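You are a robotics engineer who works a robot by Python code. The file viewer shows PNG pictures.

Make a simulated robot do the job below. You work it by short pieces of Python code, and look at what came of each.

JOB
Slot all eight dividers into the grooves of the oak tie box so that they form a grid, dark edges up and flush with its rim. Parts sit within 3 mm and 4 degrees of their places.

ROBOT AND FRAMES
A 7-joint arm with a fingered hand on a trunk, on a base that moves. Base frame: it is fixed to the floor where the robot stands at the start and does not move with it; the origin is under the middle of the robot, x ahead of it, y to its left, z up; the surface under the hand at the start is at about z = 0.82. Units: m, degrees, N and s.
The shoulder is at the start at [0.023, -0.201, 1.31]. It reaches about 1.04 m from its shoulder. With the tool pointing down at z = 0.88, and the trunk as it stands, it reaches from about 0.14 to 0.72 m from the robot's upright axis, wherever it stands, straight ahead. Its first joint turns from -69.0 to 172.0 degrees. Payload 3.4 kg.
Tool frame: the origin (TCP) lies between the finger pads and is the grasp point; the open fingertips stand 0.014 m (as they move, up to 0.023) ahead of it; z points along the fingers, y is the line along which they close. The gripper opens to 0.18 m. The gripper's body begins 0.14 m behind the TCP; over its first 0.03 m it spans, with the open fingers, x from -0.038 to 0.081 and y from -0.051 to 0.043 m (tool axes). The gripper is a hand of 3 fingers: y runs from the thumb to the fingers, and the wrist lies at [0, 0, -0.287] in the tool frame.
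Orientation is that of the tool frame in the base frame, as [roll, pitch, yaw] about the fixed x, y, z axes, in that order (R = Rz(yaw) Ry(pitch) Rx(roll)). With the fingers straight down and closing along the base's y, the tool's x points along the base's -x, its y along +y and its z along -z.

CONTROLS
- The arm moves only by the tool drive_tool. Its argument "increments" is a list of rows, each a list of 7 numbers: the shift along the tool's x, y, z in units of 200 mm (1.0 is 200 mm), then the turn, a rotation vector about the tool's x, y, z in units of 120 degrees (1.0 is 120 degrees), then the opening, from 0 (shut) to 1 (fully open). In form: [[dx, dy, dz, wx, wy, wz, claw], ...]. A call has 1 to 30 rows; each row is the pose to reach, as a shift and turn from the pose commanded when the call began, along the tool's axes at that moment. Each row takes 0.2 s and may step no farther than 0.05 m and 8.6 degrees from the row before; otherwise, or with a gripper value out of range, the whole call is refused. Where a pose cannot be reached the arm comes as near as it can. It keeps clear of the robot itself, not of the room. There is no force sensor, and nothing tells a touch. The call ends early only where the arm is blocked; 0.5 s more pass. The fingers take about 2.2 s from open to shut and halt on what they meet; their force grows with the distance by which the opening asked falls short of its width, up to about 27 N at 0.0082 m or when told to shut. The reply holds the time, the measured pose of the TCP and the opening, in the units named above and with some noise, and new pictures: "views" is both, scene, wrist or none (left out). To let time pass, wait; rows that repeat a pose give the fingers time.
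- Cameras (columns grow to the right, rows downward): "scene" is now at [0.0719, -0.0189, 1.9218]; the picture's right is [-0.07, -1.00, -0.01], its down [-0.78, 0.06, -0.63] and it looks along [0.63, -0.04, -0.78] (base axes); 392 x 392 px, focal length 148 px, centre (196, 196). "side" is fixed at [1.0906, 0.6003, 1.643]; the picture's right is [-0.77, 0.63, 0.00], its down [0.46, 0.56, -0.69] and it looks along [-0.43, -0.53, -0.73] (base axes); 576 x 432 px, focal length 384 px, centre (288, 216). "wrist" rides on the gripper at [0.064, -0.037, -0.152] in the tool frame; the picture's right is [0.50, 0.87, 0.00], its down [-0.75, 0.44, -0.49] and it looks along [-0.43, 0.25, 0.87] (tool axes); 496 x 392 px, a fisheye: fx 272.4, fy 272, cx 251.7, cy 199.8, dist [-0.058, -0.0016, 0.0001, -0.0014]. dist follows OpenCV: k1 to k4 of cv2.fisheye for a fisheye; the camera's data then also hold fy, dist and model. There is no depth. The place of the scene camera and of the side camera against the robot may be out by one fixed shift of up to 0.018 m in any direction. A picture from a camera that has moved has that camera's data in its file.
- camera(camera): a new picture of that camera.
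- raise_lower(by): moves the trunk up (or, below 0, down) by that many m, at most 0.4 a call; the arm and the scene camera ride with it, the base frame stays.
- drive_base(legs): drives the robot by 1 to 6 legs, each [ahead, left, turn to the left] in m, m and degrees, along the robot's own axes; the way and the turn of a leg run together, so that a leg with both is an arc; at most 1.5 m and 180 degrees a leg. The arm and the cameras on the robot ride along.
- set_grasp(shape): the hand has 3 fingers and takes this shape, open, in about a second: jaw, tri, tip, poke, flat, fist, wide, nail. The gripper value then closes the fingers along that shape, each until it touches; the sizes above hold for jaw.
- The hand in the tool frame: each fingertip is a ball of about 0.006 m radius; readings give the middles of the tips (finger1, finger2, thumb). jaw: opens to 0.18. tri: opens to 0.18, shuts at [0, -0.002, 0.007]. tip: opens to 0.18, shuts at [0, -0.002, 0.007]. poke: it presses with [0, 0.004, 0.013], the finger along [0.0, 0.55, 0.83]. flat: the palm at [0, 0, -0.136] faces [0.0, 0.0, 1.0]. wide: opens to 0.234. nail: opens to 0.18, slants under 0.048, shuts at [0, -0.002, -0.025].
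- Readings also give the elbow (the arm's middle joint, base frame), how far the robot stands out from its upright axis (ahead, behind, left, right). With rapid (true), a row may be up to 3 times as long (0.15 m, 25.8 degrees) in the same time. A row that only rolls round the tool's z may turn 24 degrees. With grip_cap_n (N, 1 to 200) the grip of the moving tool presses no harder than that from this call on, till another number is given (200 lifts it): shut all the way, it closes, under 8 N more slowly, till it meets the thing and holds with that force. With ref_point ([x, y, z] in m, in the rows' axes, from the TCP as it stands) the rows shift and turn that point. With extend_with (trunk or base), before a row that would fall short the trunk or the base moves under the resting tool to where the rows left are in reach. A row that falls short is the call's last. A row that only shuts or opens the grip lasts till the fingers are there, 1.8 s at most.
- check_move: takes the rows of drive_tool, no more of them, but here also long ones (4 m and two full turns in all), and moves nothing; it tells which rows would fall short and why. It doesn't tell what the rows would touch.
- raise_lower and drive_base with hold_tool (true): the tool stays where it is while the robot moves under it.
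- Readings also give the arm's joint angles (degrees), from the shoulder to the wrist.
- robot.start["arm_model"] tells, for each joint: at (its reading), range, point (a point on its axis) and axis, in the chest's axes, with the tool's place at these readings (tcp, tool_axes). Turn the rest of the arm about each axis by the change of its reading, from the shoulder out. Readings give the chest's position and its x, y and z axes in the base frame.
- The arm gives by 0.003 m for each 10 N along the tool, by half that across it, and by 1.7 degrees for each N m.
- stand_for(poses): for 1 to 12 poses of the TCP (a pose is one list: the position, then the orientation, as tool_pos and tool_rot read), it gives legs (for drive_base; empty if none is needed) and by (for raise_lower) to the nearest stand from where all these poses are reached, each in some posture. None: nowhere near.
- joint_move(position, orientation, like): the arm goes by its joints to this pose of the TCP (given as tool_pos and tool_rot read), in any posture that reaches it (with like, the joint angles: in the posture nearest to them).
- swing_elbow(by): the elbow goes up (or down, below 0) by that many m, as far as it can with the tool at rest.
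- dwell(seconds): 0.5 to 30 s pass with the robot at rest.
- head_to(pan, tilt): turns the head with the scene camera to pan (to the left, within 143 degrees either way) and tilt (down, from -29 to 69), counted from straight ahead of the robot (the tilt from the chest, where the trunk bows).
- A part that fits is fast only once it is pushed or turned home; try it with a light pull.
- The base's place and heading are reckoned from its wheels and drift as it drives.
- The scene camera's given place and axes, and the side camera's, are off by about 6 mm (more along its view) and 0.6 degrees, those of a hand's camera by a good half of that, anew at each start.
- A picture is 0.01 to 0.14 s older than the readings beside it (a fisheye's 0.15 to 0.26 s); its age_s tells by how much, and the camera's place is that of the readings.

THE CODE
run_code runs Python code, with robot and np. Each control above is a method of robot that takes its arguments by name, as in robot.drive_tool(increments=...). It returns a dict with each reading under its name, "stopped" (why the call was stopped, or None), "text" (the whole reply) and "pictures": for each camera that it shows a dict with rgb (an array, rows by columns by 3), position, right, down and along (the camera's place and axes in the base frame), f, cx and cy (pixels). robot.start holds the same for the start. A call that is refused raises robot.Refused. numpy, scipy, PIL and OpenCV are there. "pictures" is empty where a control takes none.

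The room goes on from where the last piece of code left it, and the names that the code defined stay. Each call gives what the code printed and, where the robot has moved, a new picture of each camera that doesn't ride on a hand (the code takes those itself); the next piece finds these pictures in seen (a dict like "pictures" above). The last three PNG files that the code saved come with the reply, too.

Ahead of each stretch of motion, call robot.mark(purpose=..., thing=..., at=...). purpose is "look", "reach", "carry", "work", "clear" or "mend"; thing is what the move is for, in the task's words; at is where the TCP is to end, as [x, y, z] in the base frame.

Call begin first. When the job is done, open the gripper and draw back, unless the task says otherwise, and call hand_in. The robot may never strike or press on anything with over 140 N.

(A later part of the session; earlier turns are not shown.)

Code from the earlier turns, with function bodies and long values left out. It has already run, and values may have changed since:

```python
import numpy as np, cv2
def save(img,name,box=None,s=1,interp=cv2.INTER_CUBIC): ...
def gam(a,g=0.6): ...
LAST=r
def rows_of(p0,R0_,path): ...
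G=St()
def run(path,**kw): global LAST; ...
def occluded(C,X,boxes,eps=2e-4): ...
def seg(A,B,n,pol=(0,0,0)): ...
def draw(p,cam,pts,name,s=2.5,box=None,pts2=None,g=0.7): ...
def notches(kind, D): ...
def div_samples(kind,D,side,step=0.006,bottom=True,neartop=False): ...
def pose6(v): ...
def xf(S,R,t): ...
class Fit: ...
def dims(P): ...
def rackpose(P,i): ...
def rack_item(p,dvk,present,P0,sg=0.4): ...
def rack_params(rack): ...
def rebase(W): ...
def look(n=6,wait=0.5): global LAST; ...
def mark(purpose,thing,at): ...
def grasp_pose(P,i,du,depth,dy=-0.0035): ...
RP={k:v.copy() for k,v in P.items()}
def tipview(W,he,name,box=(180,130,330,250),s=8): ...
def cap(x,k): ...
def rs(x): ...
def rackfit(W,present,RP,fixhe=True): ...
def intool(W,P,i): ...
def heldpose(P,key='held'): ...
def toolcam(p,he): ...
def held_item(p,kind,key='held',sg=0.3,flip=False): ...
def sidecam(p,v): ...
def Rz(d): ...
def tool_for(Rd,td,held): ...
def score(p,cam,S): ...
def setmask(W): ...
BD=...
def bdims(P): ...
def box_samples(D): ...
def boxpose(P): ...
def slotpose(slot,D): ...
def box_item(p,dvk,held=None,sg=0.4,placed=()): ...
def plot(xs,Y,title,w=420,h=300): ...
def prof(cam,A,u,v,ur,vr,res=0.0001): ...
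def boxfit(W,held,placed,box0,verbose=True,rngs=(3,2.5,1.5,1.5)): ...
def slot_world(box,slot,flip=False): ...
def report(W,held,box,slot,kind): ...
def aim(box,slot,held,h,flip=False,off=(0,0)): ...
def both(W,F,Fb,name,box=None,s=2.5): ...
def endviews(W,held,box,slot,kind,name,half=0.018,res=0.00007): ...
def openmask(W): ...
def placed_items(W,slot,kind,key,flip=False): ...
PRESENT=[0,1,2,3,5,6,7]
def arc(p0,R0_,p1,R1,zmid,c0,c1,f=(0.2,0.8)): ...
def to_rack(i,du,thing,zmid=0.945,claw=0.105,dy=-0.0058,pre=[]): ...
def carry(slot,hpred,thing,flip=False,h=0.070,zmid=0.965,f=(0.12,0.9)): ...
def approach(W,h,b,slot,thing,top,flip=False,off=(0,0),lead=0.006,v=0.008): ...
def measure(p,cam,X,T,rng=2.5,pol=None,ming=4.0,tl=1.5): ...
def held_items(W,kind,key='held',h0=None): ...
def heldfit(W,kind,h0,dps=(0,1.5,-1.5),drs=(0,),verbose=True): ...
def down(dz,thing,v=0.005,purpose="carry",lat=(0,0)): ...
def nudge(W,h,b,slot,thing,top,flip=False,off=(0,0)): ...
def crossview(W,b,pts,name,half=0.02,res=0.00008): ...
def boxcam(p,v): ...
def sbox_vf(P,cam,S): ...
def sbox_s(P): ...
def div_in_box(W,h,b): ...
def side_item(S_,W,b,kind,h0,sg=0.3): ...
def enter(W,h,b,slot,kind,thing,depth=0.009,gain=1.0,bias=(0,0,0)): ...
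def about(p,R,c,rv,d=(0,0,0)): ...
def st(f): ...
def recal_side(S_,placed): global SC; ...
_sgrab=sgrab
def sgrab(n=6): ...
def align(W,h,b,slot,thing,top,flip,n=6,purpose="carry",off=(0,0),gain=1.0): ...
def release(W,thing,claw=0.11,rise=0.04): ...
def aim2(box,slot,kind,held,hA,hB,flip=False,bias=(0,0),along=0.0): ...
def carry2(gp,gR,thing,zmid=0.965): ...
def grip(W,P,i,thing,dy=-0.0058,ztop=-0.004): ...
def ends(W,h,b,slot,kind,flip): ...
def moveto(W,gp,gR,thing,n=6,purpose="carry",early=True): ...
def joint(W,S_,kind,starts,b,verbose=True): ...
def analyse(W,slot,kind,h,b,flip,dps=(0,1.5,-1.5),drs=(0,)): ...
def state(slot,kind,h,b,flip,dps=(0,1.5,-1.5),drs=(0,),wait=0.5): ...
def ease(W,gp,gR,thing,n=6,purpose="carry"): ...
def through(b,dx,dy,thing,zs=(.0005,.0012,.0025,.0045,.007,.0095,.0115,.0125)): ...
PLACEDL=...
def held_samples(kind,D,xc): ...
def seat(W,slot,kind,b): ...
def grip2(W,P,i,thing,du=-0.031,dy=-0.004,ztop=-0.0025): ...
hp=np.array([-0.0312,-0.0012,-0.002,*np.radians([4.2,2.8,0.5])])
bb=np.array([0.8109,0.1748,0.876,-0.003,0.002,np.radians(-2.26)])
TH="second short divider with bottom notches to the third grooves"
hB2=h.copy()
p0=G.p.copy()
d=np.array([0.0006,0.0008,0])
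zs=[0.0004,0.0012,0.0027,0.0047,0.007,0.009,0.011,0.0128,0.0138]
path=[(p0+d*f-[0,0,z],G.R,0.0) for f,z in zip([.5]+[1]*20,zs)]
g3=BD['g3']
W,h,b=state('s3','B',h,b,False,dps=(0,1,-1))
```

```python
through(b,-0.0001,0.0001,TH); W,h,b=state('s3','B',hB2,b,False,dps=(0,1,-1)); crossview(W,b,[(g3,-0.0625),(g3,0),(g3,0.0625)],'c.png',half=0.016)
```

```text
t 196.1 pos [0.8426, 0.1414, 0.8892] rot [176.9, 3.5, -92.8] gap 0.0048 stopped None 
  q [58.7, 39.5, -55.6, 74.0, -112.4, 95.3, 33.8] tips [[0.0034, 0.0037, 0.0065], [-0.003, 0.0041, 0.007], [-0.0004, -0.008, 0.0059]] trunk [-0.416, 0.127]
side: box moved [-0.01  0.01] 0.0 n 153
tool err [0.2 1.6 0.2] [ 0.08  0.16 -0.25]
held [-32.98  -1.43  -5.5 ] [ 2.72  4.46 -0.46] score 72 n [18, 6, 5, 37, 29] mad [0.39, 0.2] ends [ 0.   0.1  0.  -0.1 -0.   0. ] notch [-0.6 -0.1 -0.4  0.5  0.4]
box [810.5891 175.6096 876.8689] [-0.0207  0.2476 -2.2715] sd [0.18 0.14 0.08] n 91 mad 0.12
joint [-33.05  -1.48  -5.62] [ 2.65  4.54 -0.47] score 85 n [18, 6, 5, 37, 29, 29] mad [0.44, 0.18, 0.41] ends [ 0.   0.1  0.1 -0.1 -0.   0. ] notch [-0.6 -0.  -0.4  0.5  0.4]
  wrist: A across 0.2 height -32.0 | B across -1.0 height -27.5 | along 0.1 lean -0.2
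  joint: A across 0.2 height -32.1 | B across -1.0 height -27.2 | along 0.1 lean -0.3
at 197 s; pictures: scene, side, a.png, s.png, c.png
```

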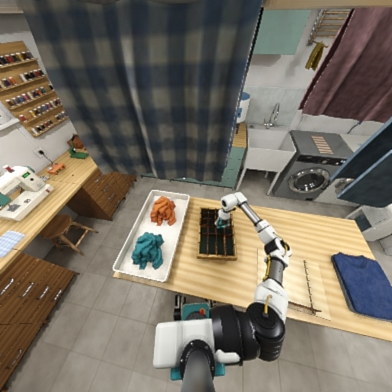

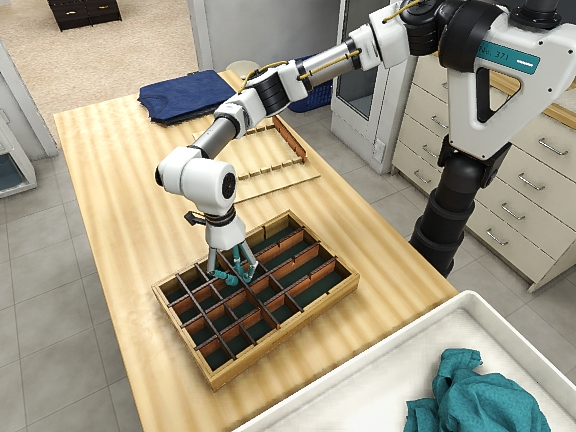

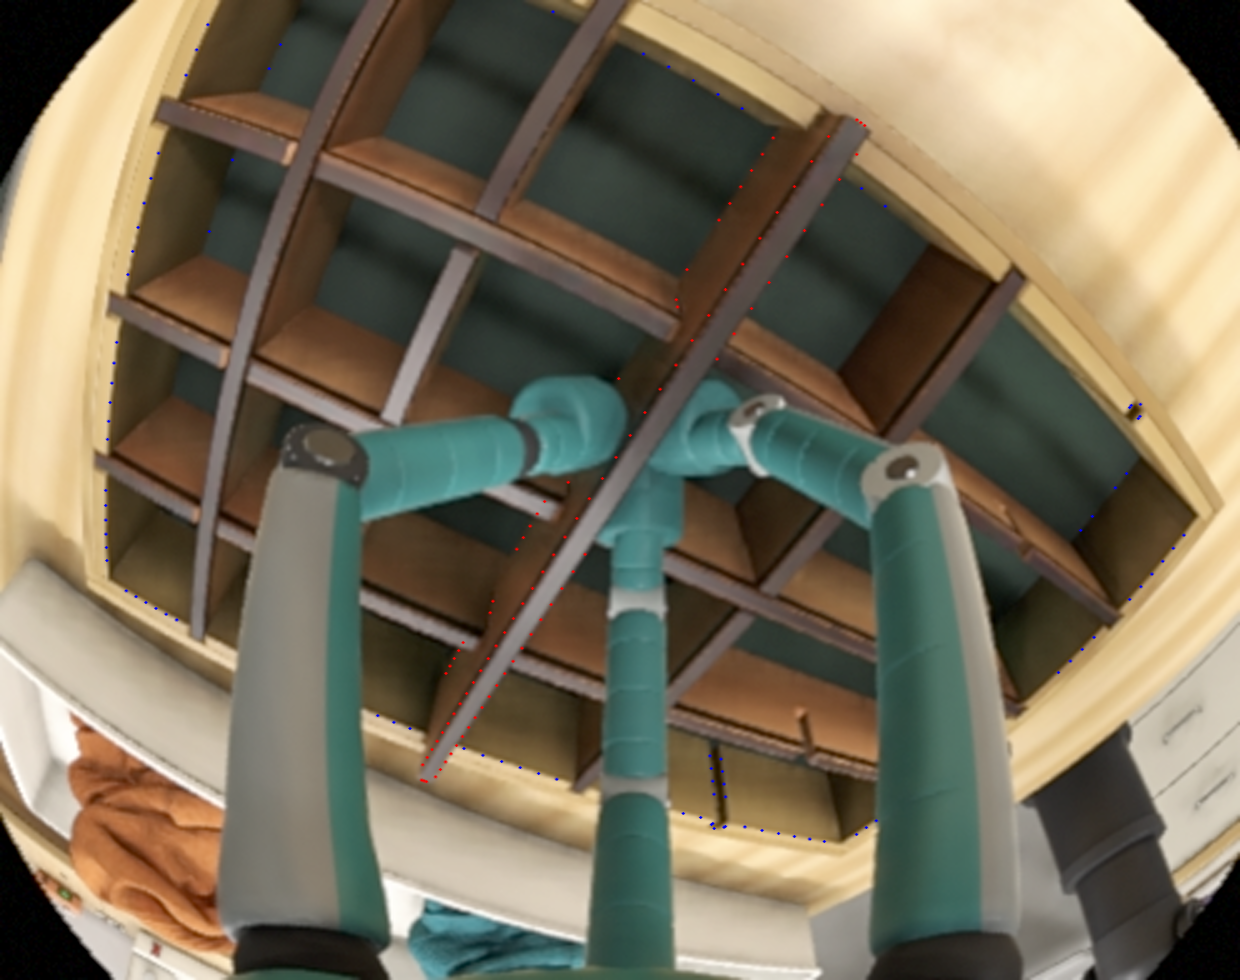

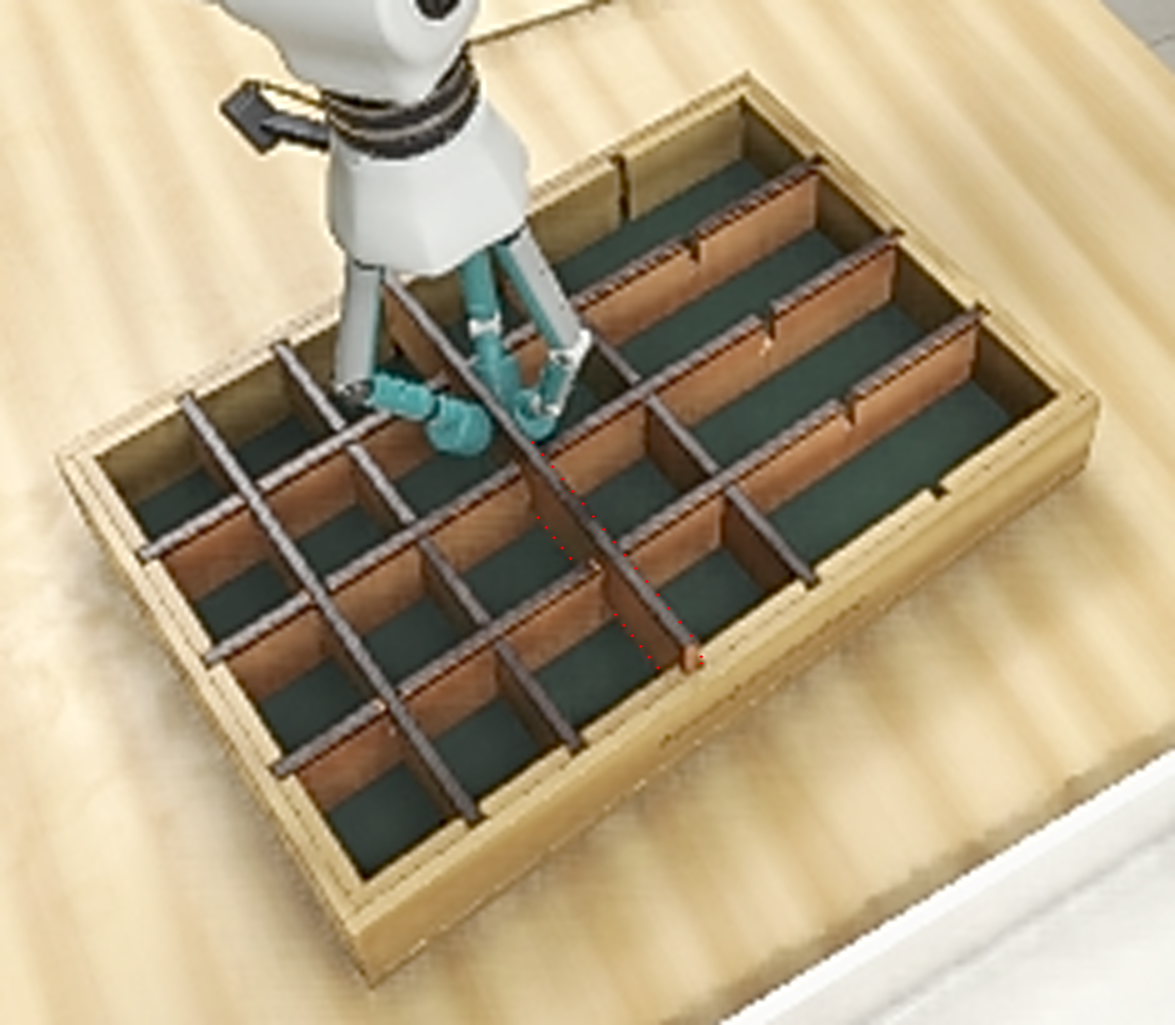

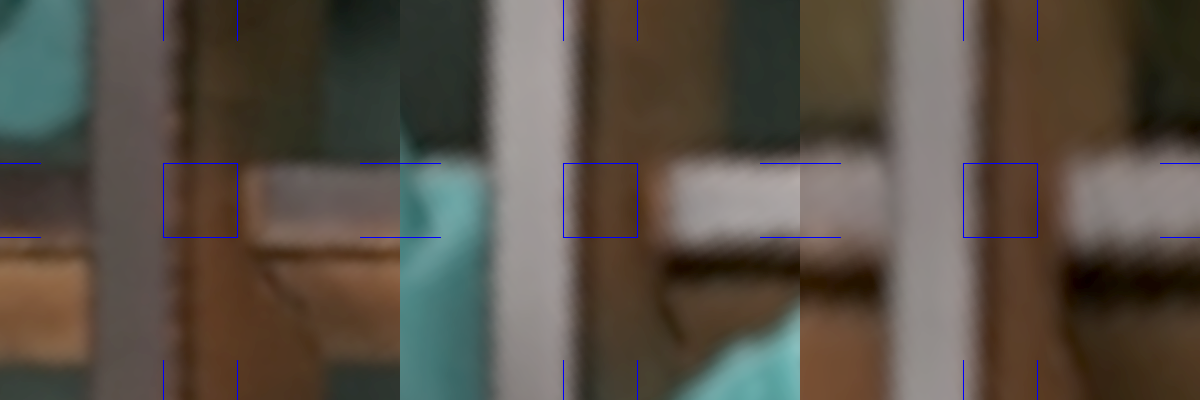

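```python
pre=release(W,TH,claw=0.085); W=look(); openmask(W); S_=_sgrab(); save(S_['rgb'],'s.png',(140,195,375,400),5); save(gam(W['rgb'],0.7),'a.png',None,2.5)
b2=seat(W,'s3','B',b); b2=seat(W,'s5','B',b)
```

```text
t 198.0 pos [0.8425, 0.1414, 0.8894] rot [176.9, 3.5, -92.8] gap 0.0154 stopped None 
  q [58.7, 39.5, -55.6, 74.0, -112.4, 95.4, 33.9] tips [[0.0108, 0.0074, 0.0068], [-0.0129, 0.0067, 0.008], [0.0, -0.0128, 0.007]] trunk [-0.416, 0.127]
box [810.5477 175.5334 876.8006] [-0.019   0.2335 -2.283 ] sd [0.12 0.12 0.08] n 104 mad 0.15
s3 offset mm [-0.6 -0.9  1.1] deg [ 0.94 -0.05 -0.19] n [34, 6]
box [810.5477 175.5334 876.8006] [-0.019   0.2335 -2.283 ] sd [0.12 0.12 0.08] n 104 mad 0.15
s5 offset mm [ 0.  -0.1 -0.1] deg [-0.28  0.05  0.01] n [41, 0]
at 198 s; pictures: scene, side, s.png, a.png
```

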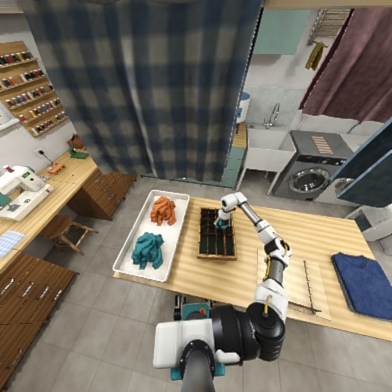

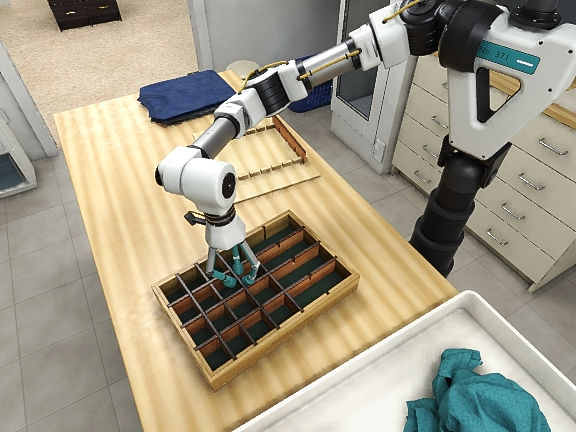

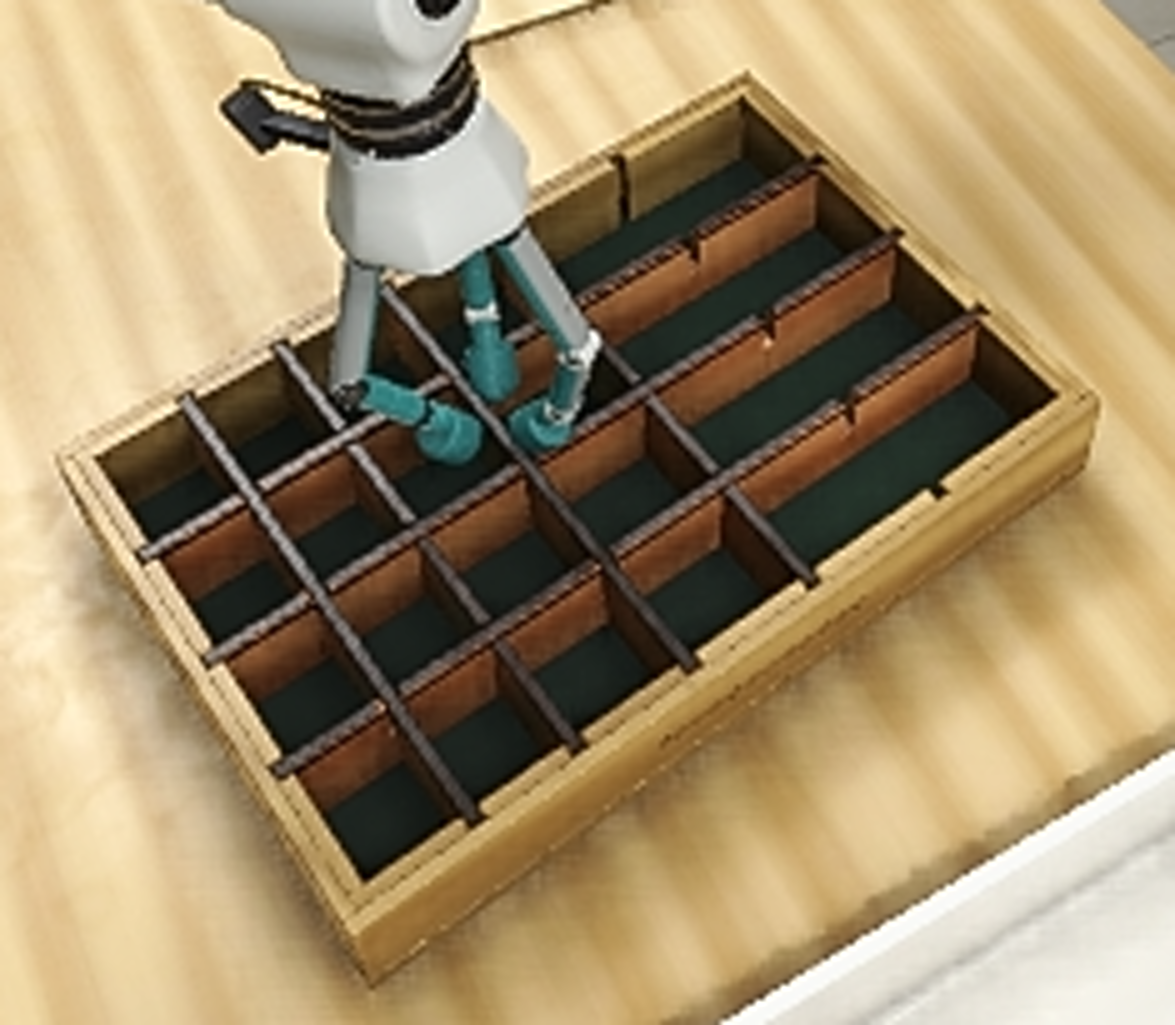

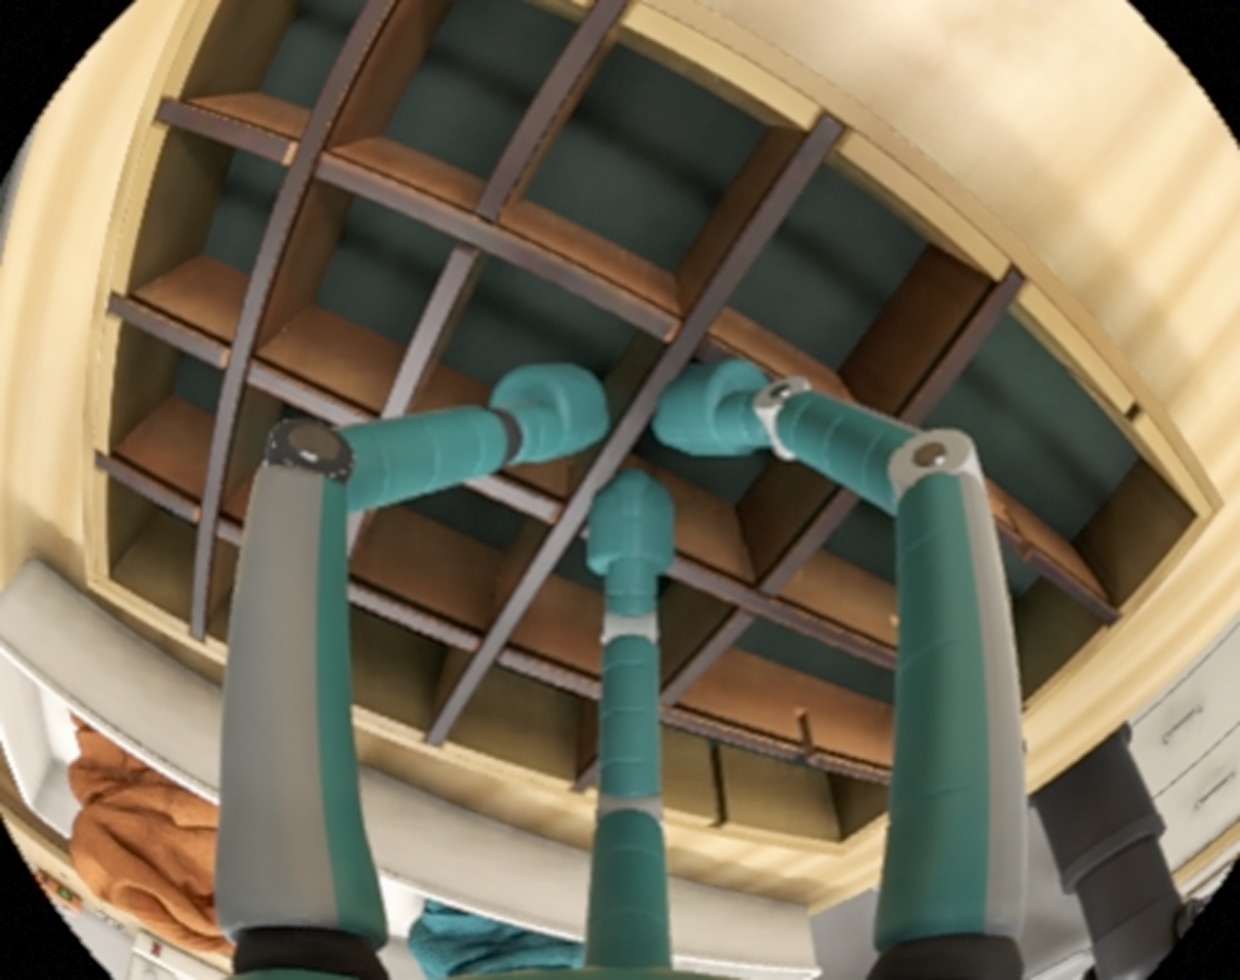

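```python
PLACEDL.append('s3')
gp7,gR7=grasp_pose(RP,7,-0.032,-0.030,dy=-0.004); print(gp7)
p0,R0_,c0=pre[-1][:3]
w=pre+arc(p0,R0_,gp7,gR7,0.945,c0,0.13,f=(0.15,0.93))
gp,gR=aim2(bb,'s1','B',hp,0.017,0.024); print(gp)
w2=w+[(gp7-[0,0,0.03],gR7,0.0),(gp7+[0,0,0.06],gR7,0.0),(gp,gR,0.0),(gp-[0,0,0.055],gR,0.0)]
print(robot.check_move(increments=rows_of(G.p,G.R,[x[:3] for x in w2]))['text'])
```

```text
[ 0.3545 -0.2753  0.9013]
[0.7002 0.1495 0.9439]
every row is in reach
fingertips at the last pose, as now bent (base frame): [[0.691, 0.138, 0.882], [0.691, 0.162, 0.881], [0.712, 0.15, 0.881]]
at 198 s; pictures: scene, side
```

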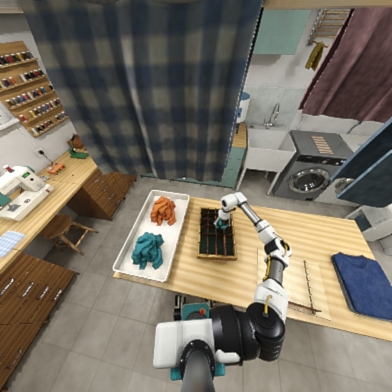

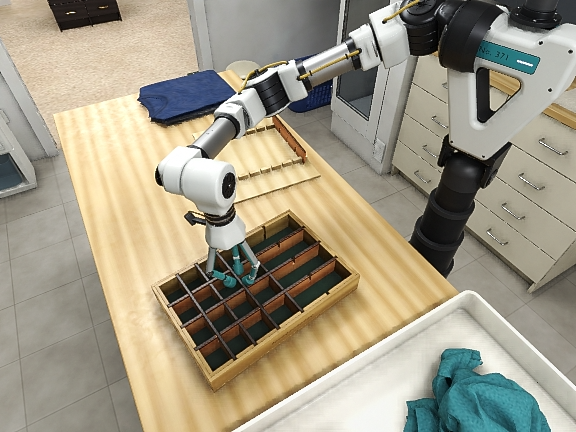

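```python
TH="last short divider with bottom notches"
W,P=to_rack(7,-0.032,TH,claw=0.13,dy=-0.004,pre=pre); print(LAST.get('elbow'))
```

```text
t 203.8 pos [0.3532, -0.2743, 0.9018] rot [180.0, 0.1, -104.2] gap 0.0216 stopped None 
  q [46.9, 131.0, -101.3, 113.0, -75.4, 38.8, -8.9] tips [[0.0137, 0.009, 0.0082], [-0.0159, 0.009, 0.0082], [-0.0001, -0.0176, 0.0075]] trunk [-0.416, 0.127]
n,mad px: [(44, 0.11)]
rack [ 0.4979 -0.2804  0.8741  1.3209] [-0.0002  0.0001 -0.    ]
divider in tool [-30.5296  -5.7882  28.8216] at x=0 [ 0.     -5.6664 28.8011] yaw -0.228702436352374 lean -0.18052681717381325
[0.1312, -0.21, 1.4617]
at 204 s; pictures: scene, side, a.png
```

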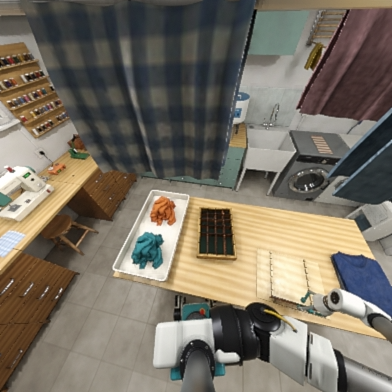

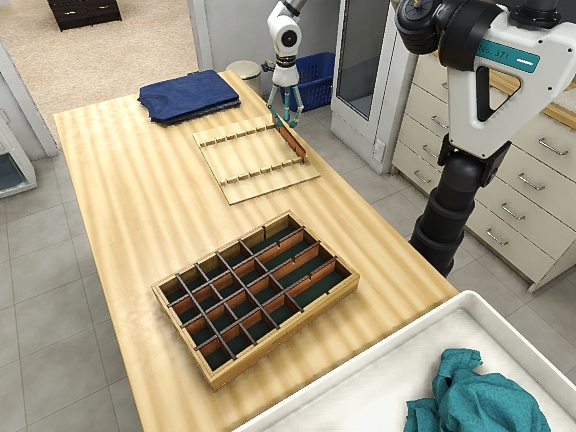

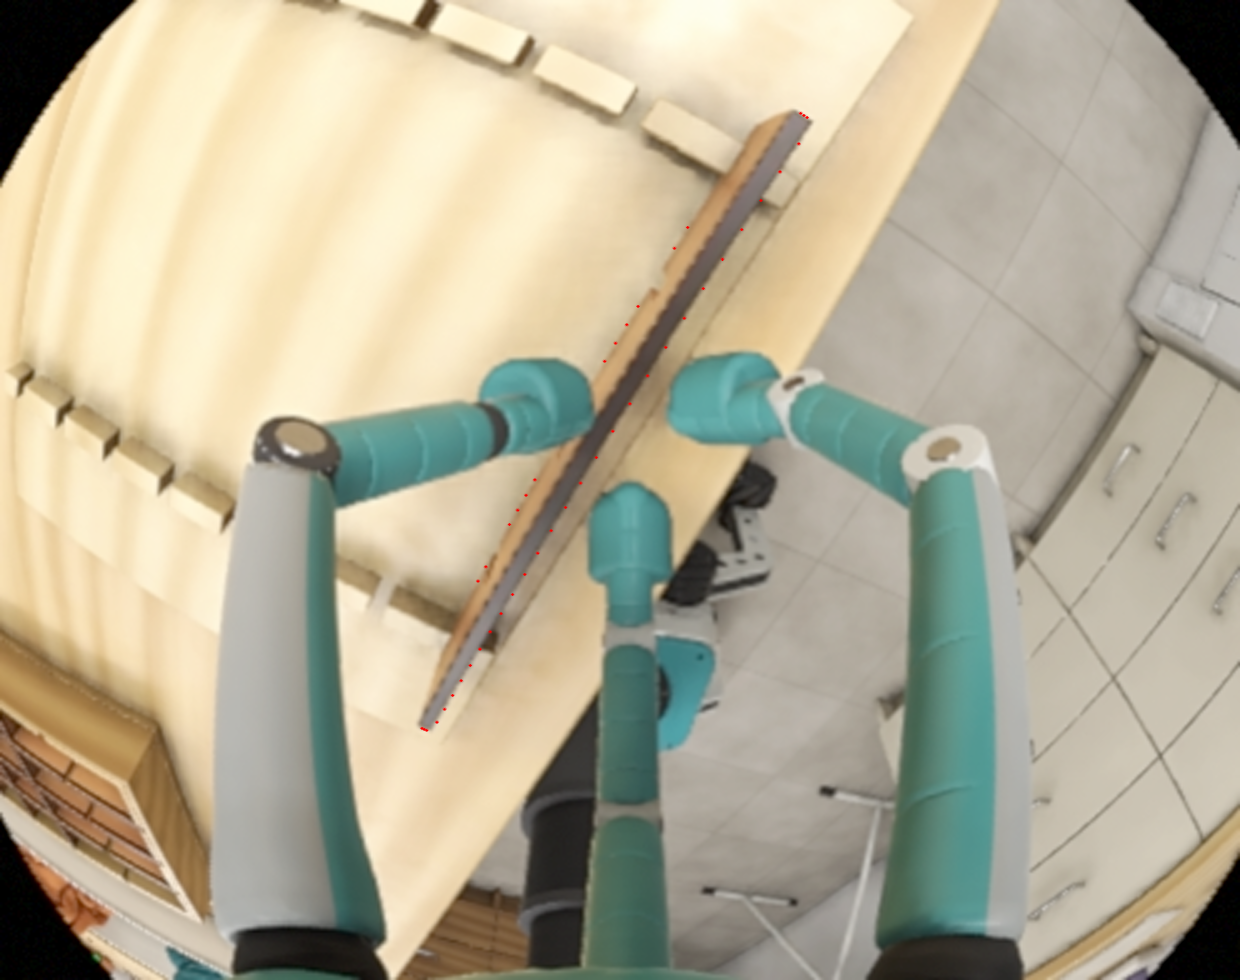

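```python
r=grip2(W,P,7,TH)
W=look(); setmask(W); F,h=heldfit(W,'B',np.array([-0.031,-0.0012,-0.003,*np.radians([2.5,0.5,-0.2])]),dps=(0,),drs=(0,2)); save(gam(W['rgb'],0.7),'a.png',None,2.5)
```

```text
t 207.3 pos [0.3557, -0.2754, 0.8684] rot [180.0, 0.1, -104.2] gap 0.0066 stopped None 
  q [46.9, 126.7, -104.5, 110.5, -76.9, 35.0, -7.4] tips [[0.0037, 0.0038, 0.0057], [-0.003, 0.004, 0.0058], [0.0001, -0.0081, 0.0054]] trunk [-0.416, 0.127]
held [-32.64  -0.97  -5.04] [3.78 0.38 0.41] score 72 n [26, 6, 7, 10, 29] mad [0.14, 0.03] ends [ 0.  -0.  -0.  -0.  -0.   0.1] notch [ 0.1 -0.8  0.   0.  -0.7 -0.  -0. ]
at 208 s; pictures: scene, side, a.png
```

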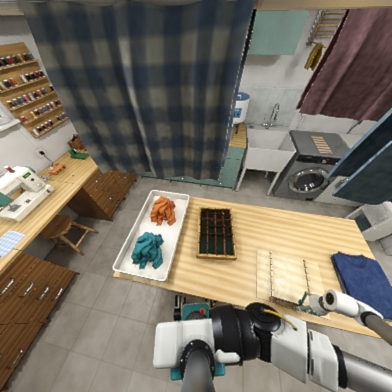

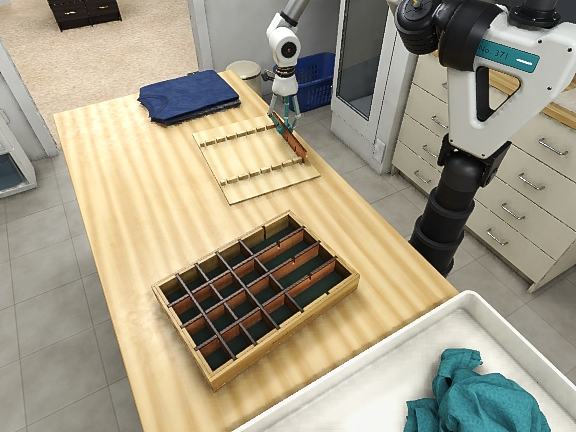

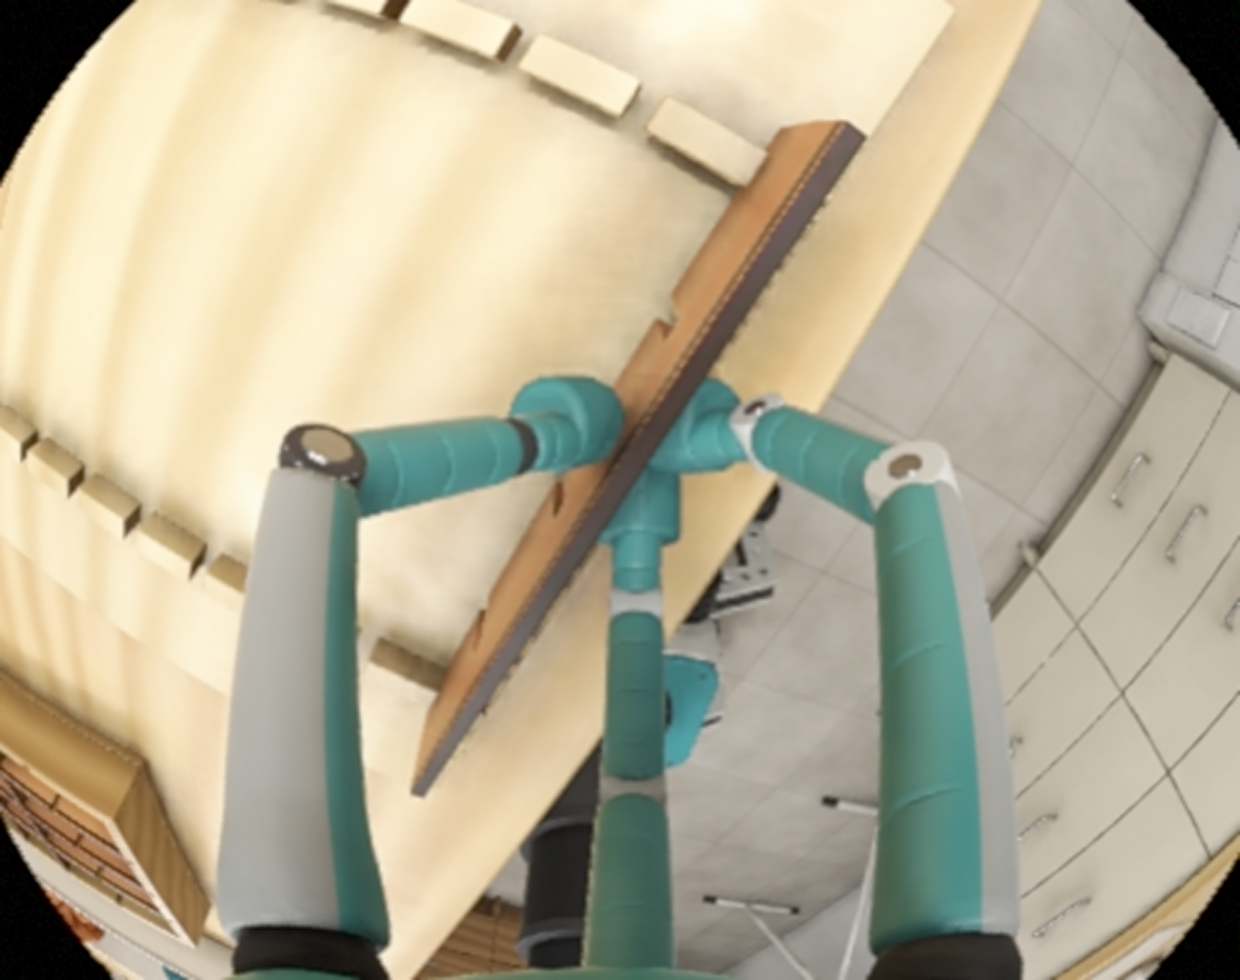

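```python
hp=np.array([-0.0332,-0.0008,-0.0035,*np.radians([3.4,3.0,0.5])])
bb=np.array([0.8107,0.1742,0.8757,-0.002,0.002,np.radians(-2.32)])
gp,gR=aim2(bb,'s1','B',hp,0.017,0.024)
TH="last short divider with bottom notches to the first grooves"
PRESENT.remove(7); carry2(gp,gR,TH); W,h,b=state('s1','B',hp,bb,False,drs=(0,-2,2))
```

```text
t 213.5 pos [0.6989, 0.1468, 0.9408] rot [176.6, 1.7, -92.1] gap 0.0068 stopped None 
  q [53.4, 51.1, -53.2, 105.9, -106.7, 102.3, 53.0] tips [[0.0037, 0.0038, 0.0057], [-0.003, 0.004, 0.0058], [0.0001, -0.0081, 0.0054]] trunk [-0.416, 0.127]
side: box moved [-0.01  0.01] -0.01 n 156
tool err [-0.6 -1.  -1.6] [ 0.41 -0.2  -0.16]
held [-33.5   -0.47  -3.15] [ 2.71  3.49 -0.28] score 88 n [28, 6, 7, 27, 29] mad [0.17, 0.03] ends [ 0.   0.  -0.  -0.1 -0.   0. ] notch [-0.6 -0.3  0.2  0.3 -0.2  0.1  0.2]
box [813.0408 173.0742 875.4619] [-0.1107  0.2194 -2.2752] sd [0.2  0.3  0.21] n 68 mad 0.16
joint [-33.34  -0.42  -2.84] [ 2.75  3.3  -0.24] score 113 n [28, 6, 7, 27, 29, 34] mad [0.16, 0.01, 0.26] ends [-0.   0.  -0.  -0.   0.   0.1] notch [-0.7 -0.5  0.   0.2 -0.3  0.2  0.2]
  wrist: A across 5.0 height 15.2 | B across 2.3 height 22.4 | along 0.3 lean -0.4
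  joint: A across 4.9 height 15.4 | B across 2.4 height 21.7 | along 0.4 lean -0.3
at 214 s; pictures: scene, side, a.png, s.png
```

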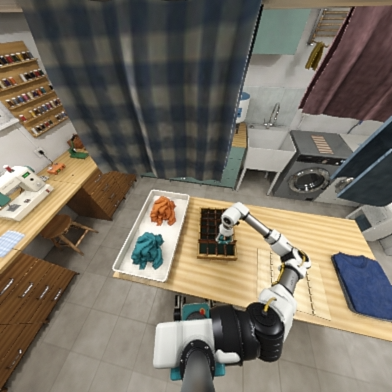

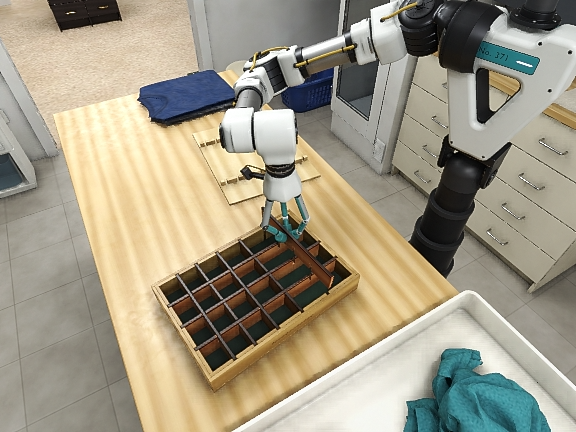

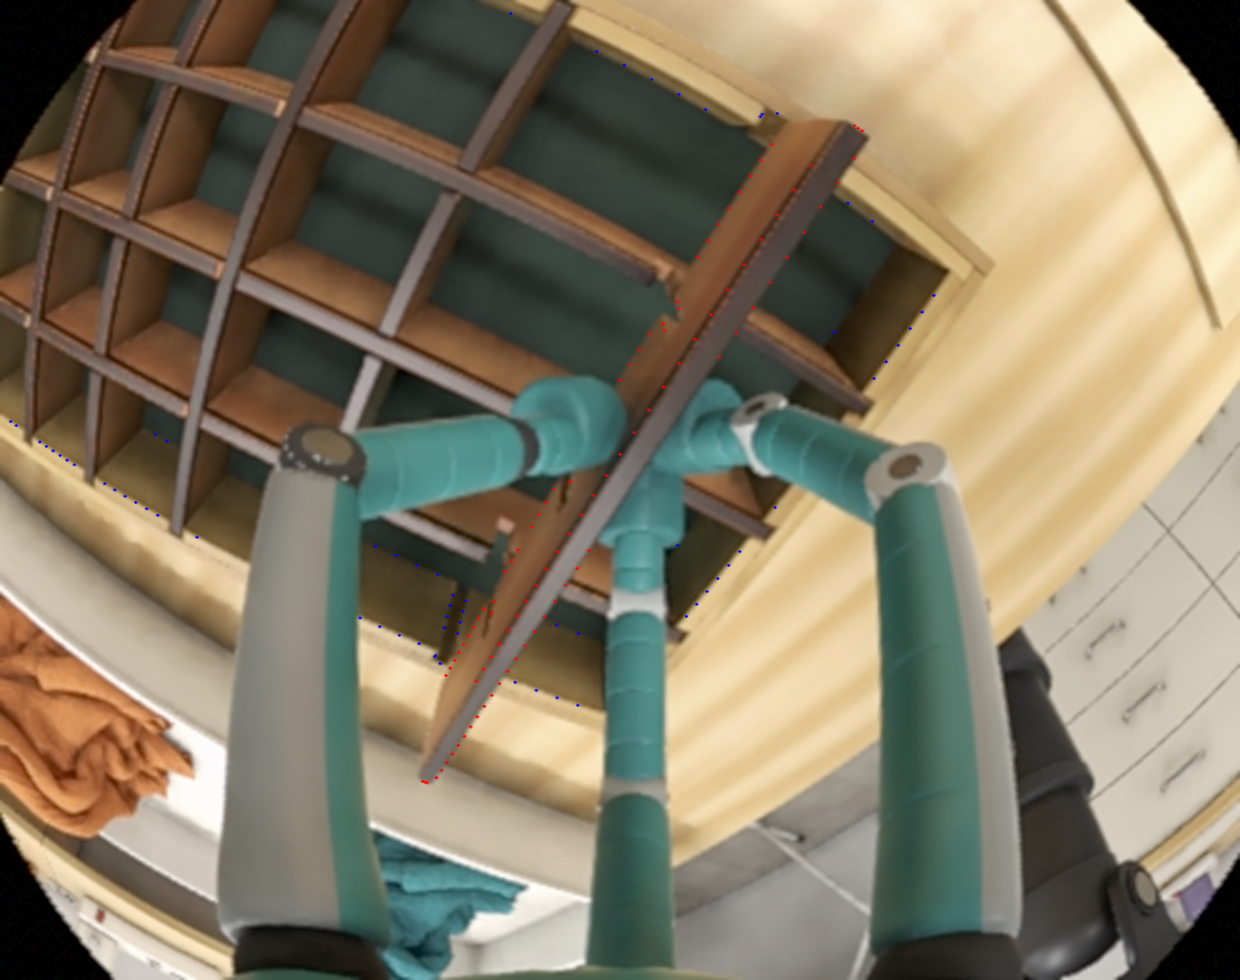

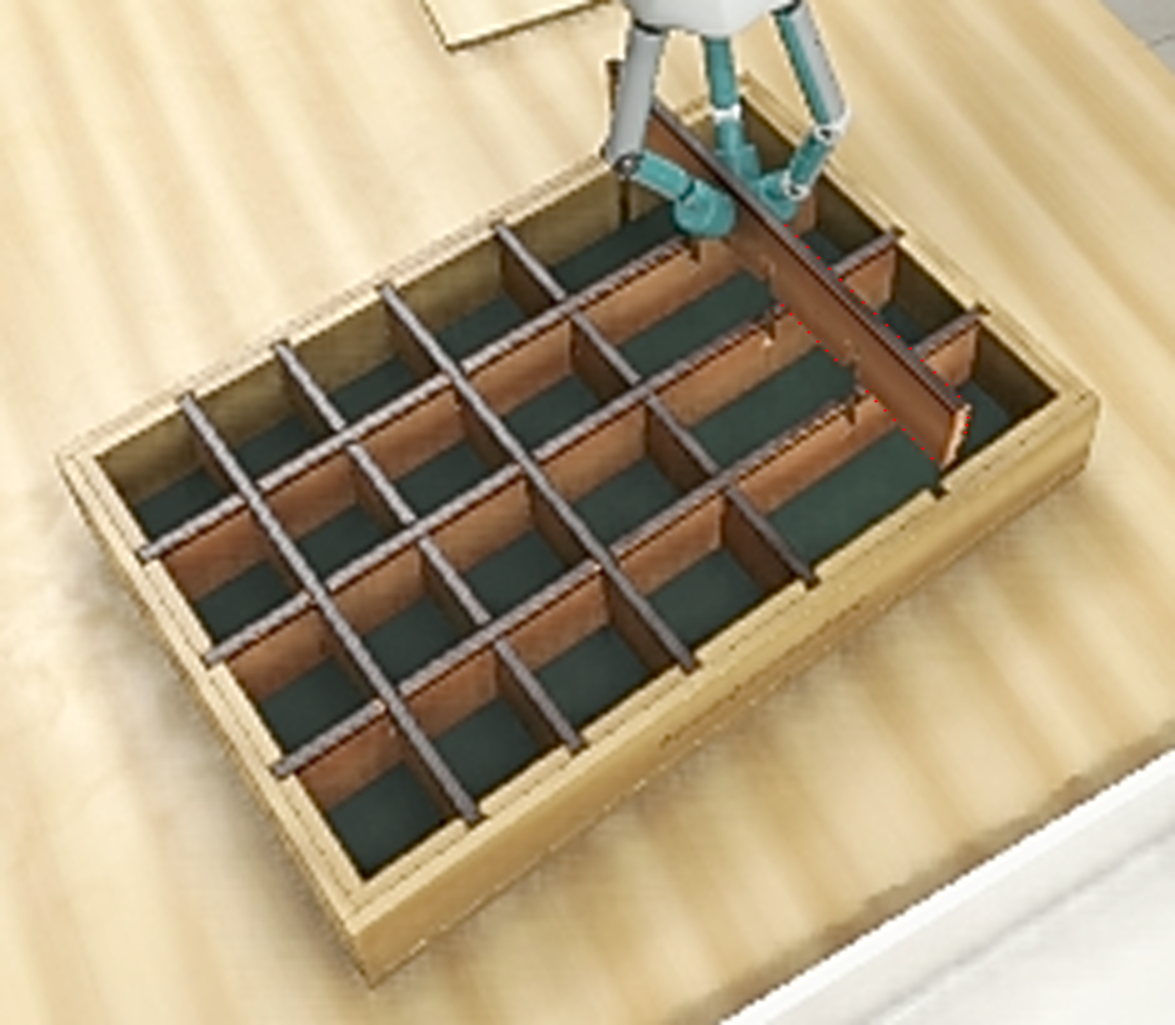

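```python
moveto(W,*aim2(b,'s1','B',h,0.003,0.0095,bias=(-0.0002,0.0)),TH,n=7); W,h,b=state('s1','B',h,b,False,dps=(0,)); endviews(W,h,b,'s1','B','c.png')
```

```text
delta [  3.1  -0.5 -12.3] [-0.05 -0.34 -0.58]
t 215.6 pos [0.7019, 0.1476, 0.9295] rot [176.6, 1.7, -92.1] gap 0.0068 stopped None 
  q [52.6, 50.9, -53.6, 105.0, -107.6, 101.1, 52.3] tips [[0.0037, 0.0038, 0.0057], [-0.003, 0.004, 0.0058], [0.0001, -0.0081, 0.0054]] trunk [-0.416, 0.127]
side: box moved [0.01 0.01] -0.0 n 156
tool err [-0.5 -1.3 -1. ] [0.28 0.12 0.43]
held [-33.46  -0.46  -3.04] [ 2.7   3.44 -0.26] score 91 n [30, 6, 7, 29, 29] mad [0.12, 0.18] ends [-0.  0.  0. -0. -0.  0.] notch [-0.8 -0.4  0.1  0.2 -0.2  0.1  0.2]
box [813.1945 172.2236 875.7765] [-0.1592  0.0996 -2.3855] sd [0.32 0.39 0.21] n 58 mad 0.08
joint [-33.42  -0.47  -3.04] [ 2.68  3.41 -0.25] score 115 n [30, 6, 7, 29, 29, 33] mad [0.11, 0.15, 0.33] ends [-0. -0. -0. -0.  0.  0.] notch [-0.8 -0.4  0.1  0.2 -0.2  0.1  0.2]
  wrist: A across 2.1 height 3.1 | B across -1.1 height 10.7 | along 0.2 lean -0.5
  joint: A across 2.1 height 3.2 | B across -1.1 height 10.6 | along 0.2 lean -0.5
at 216 s; pictures: scene, side, a.png, s.png, c.png
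```

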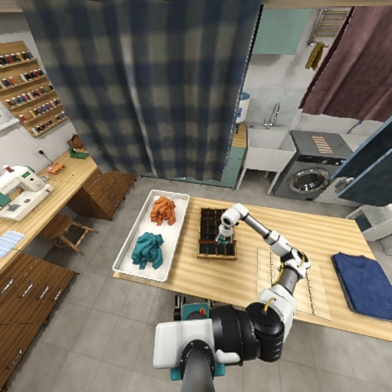

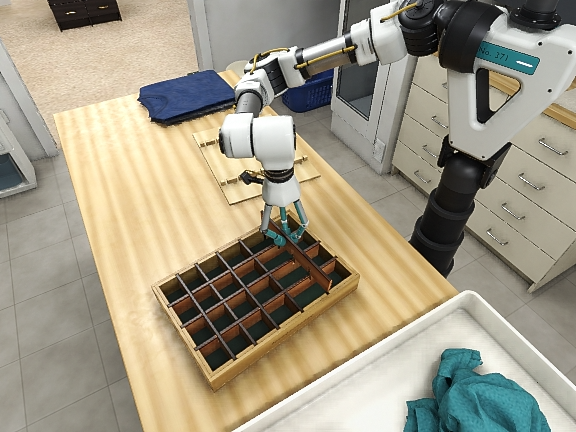

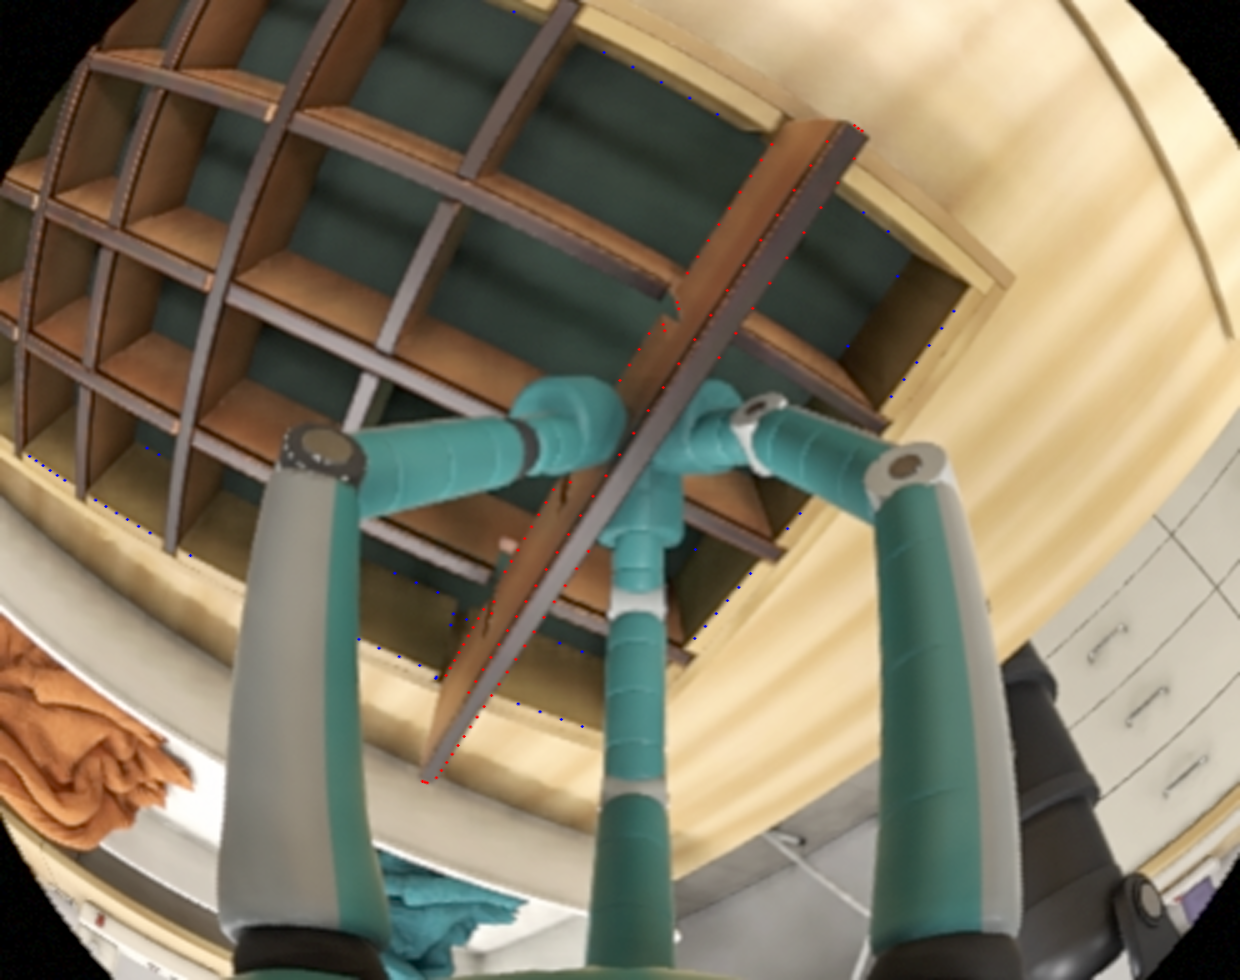

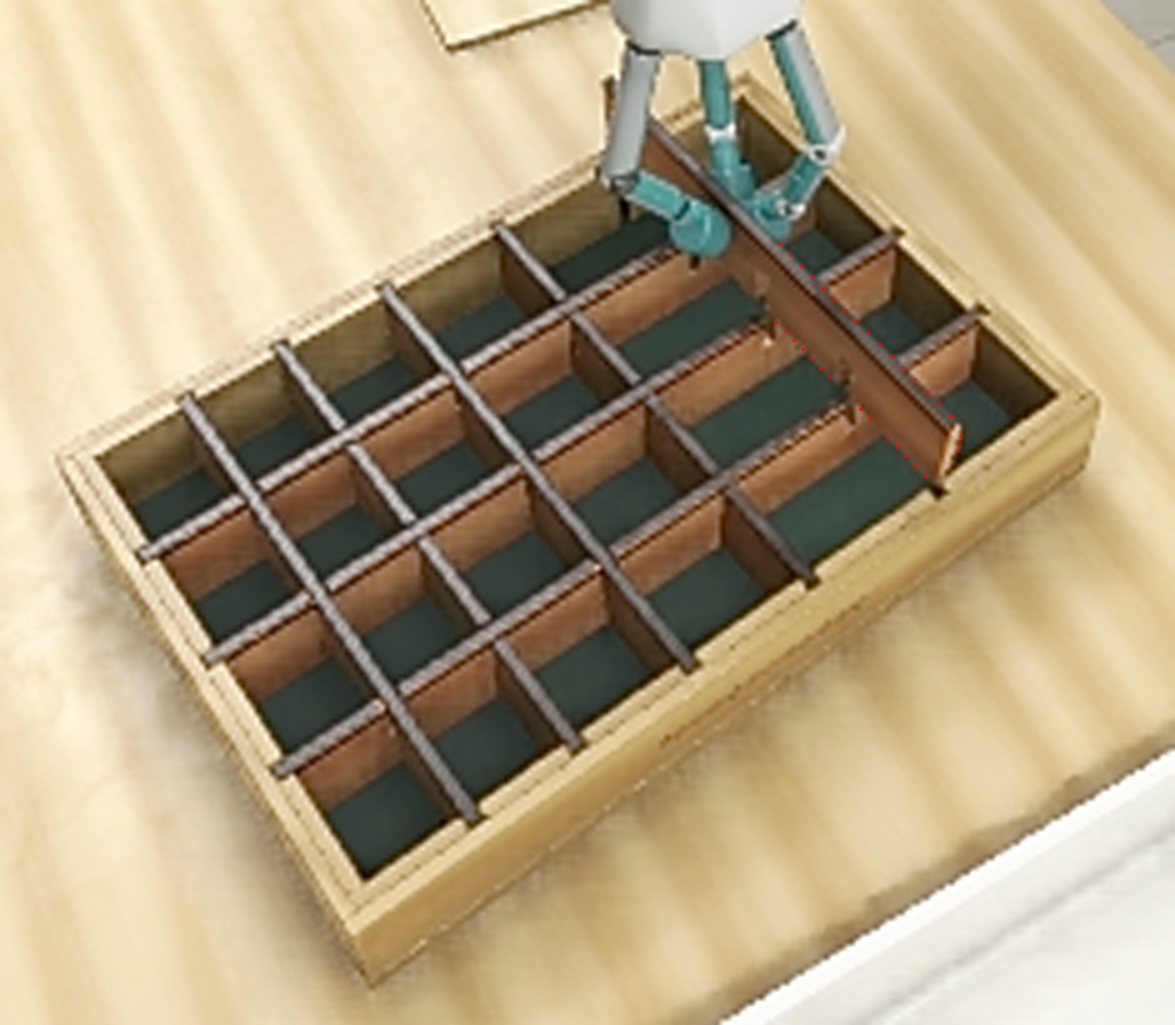

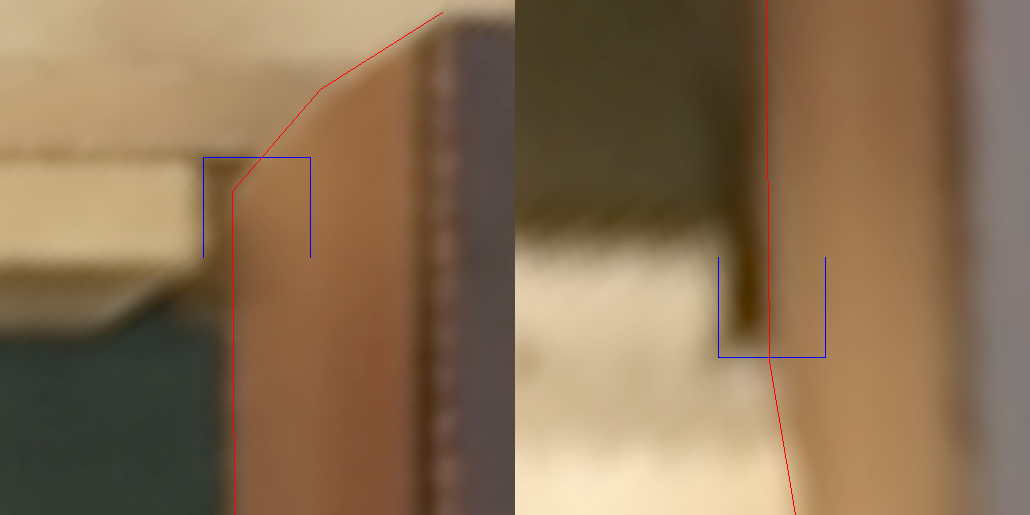

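```python
moveto(W,*aim2(b,'s1','B',h,0.0013,0.008,bias=(0.0001,-0.0004)),TH,n=4); W,h,b=state('s1','B',h,b,False,dps=(0,)); endviews(W,h,b,'s1','B','c.png')
```

```text
delta [-0.1 -0.3 -2.3] [ 0.14 -0.51 -0.57]
t 217.3 pos [0.7015, 0.146, 0.9277] rot [177.1, 1.7, -93.1] gap 0.0068 stopped None 
  q [52.1, 51.4, -53.5, 105.4, -107.9, 100.5, 53.1] tips [[0.0037, 0.0038, 0.0057], [-0.003, 0.004, 0.0058], [0.0001, -0.0081, 0.0054]] trunk [-0.416, 0.127]
side: box moved [ 0.   -0.01] 0.01 n 156
tool err [-2.6 -1.  -1.5] [ 0.27  0.22 -0.03]
held [-33.48  -0.47  -3.05] [ 2.69  3.53 -0.28] score 90 n [30, 6, 6, 28, 28] mad [0.13, 0.18] ends [-0.  0.  0.  0.  0.  0.] notch [-1.2  0.   0.2 -0.2 -0.  -0. ]
box [811.6999 173.7734 875.1229] [-0.1219  0.2147 -2.3476] sd [0.22 0.3  0.23] n 58 mad 0.12
joint [-33.39  -0.45  -2.92] [ 2.7   3.44 -0.25] score 115 n [30, 6, 6, 28, 28, 34] mad [0.12, 0.02, 0.31] ends [-0.  -0.  -0.   0.   0.   0.1] notch [-1.3 -0.1  0.1 -0.3 -0.  -0. ]
  wrist: A across -0.5 height 0.9 | B across 1.1 height 8.3 | along -1.2 lean 0.0
  joint: A across -0.6 height 1.0 | B across 1.2 height 8.0 | along -1.2 lean 0.0
at 218 s; pictures: scene, side, a.png, s.png, c.png
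```

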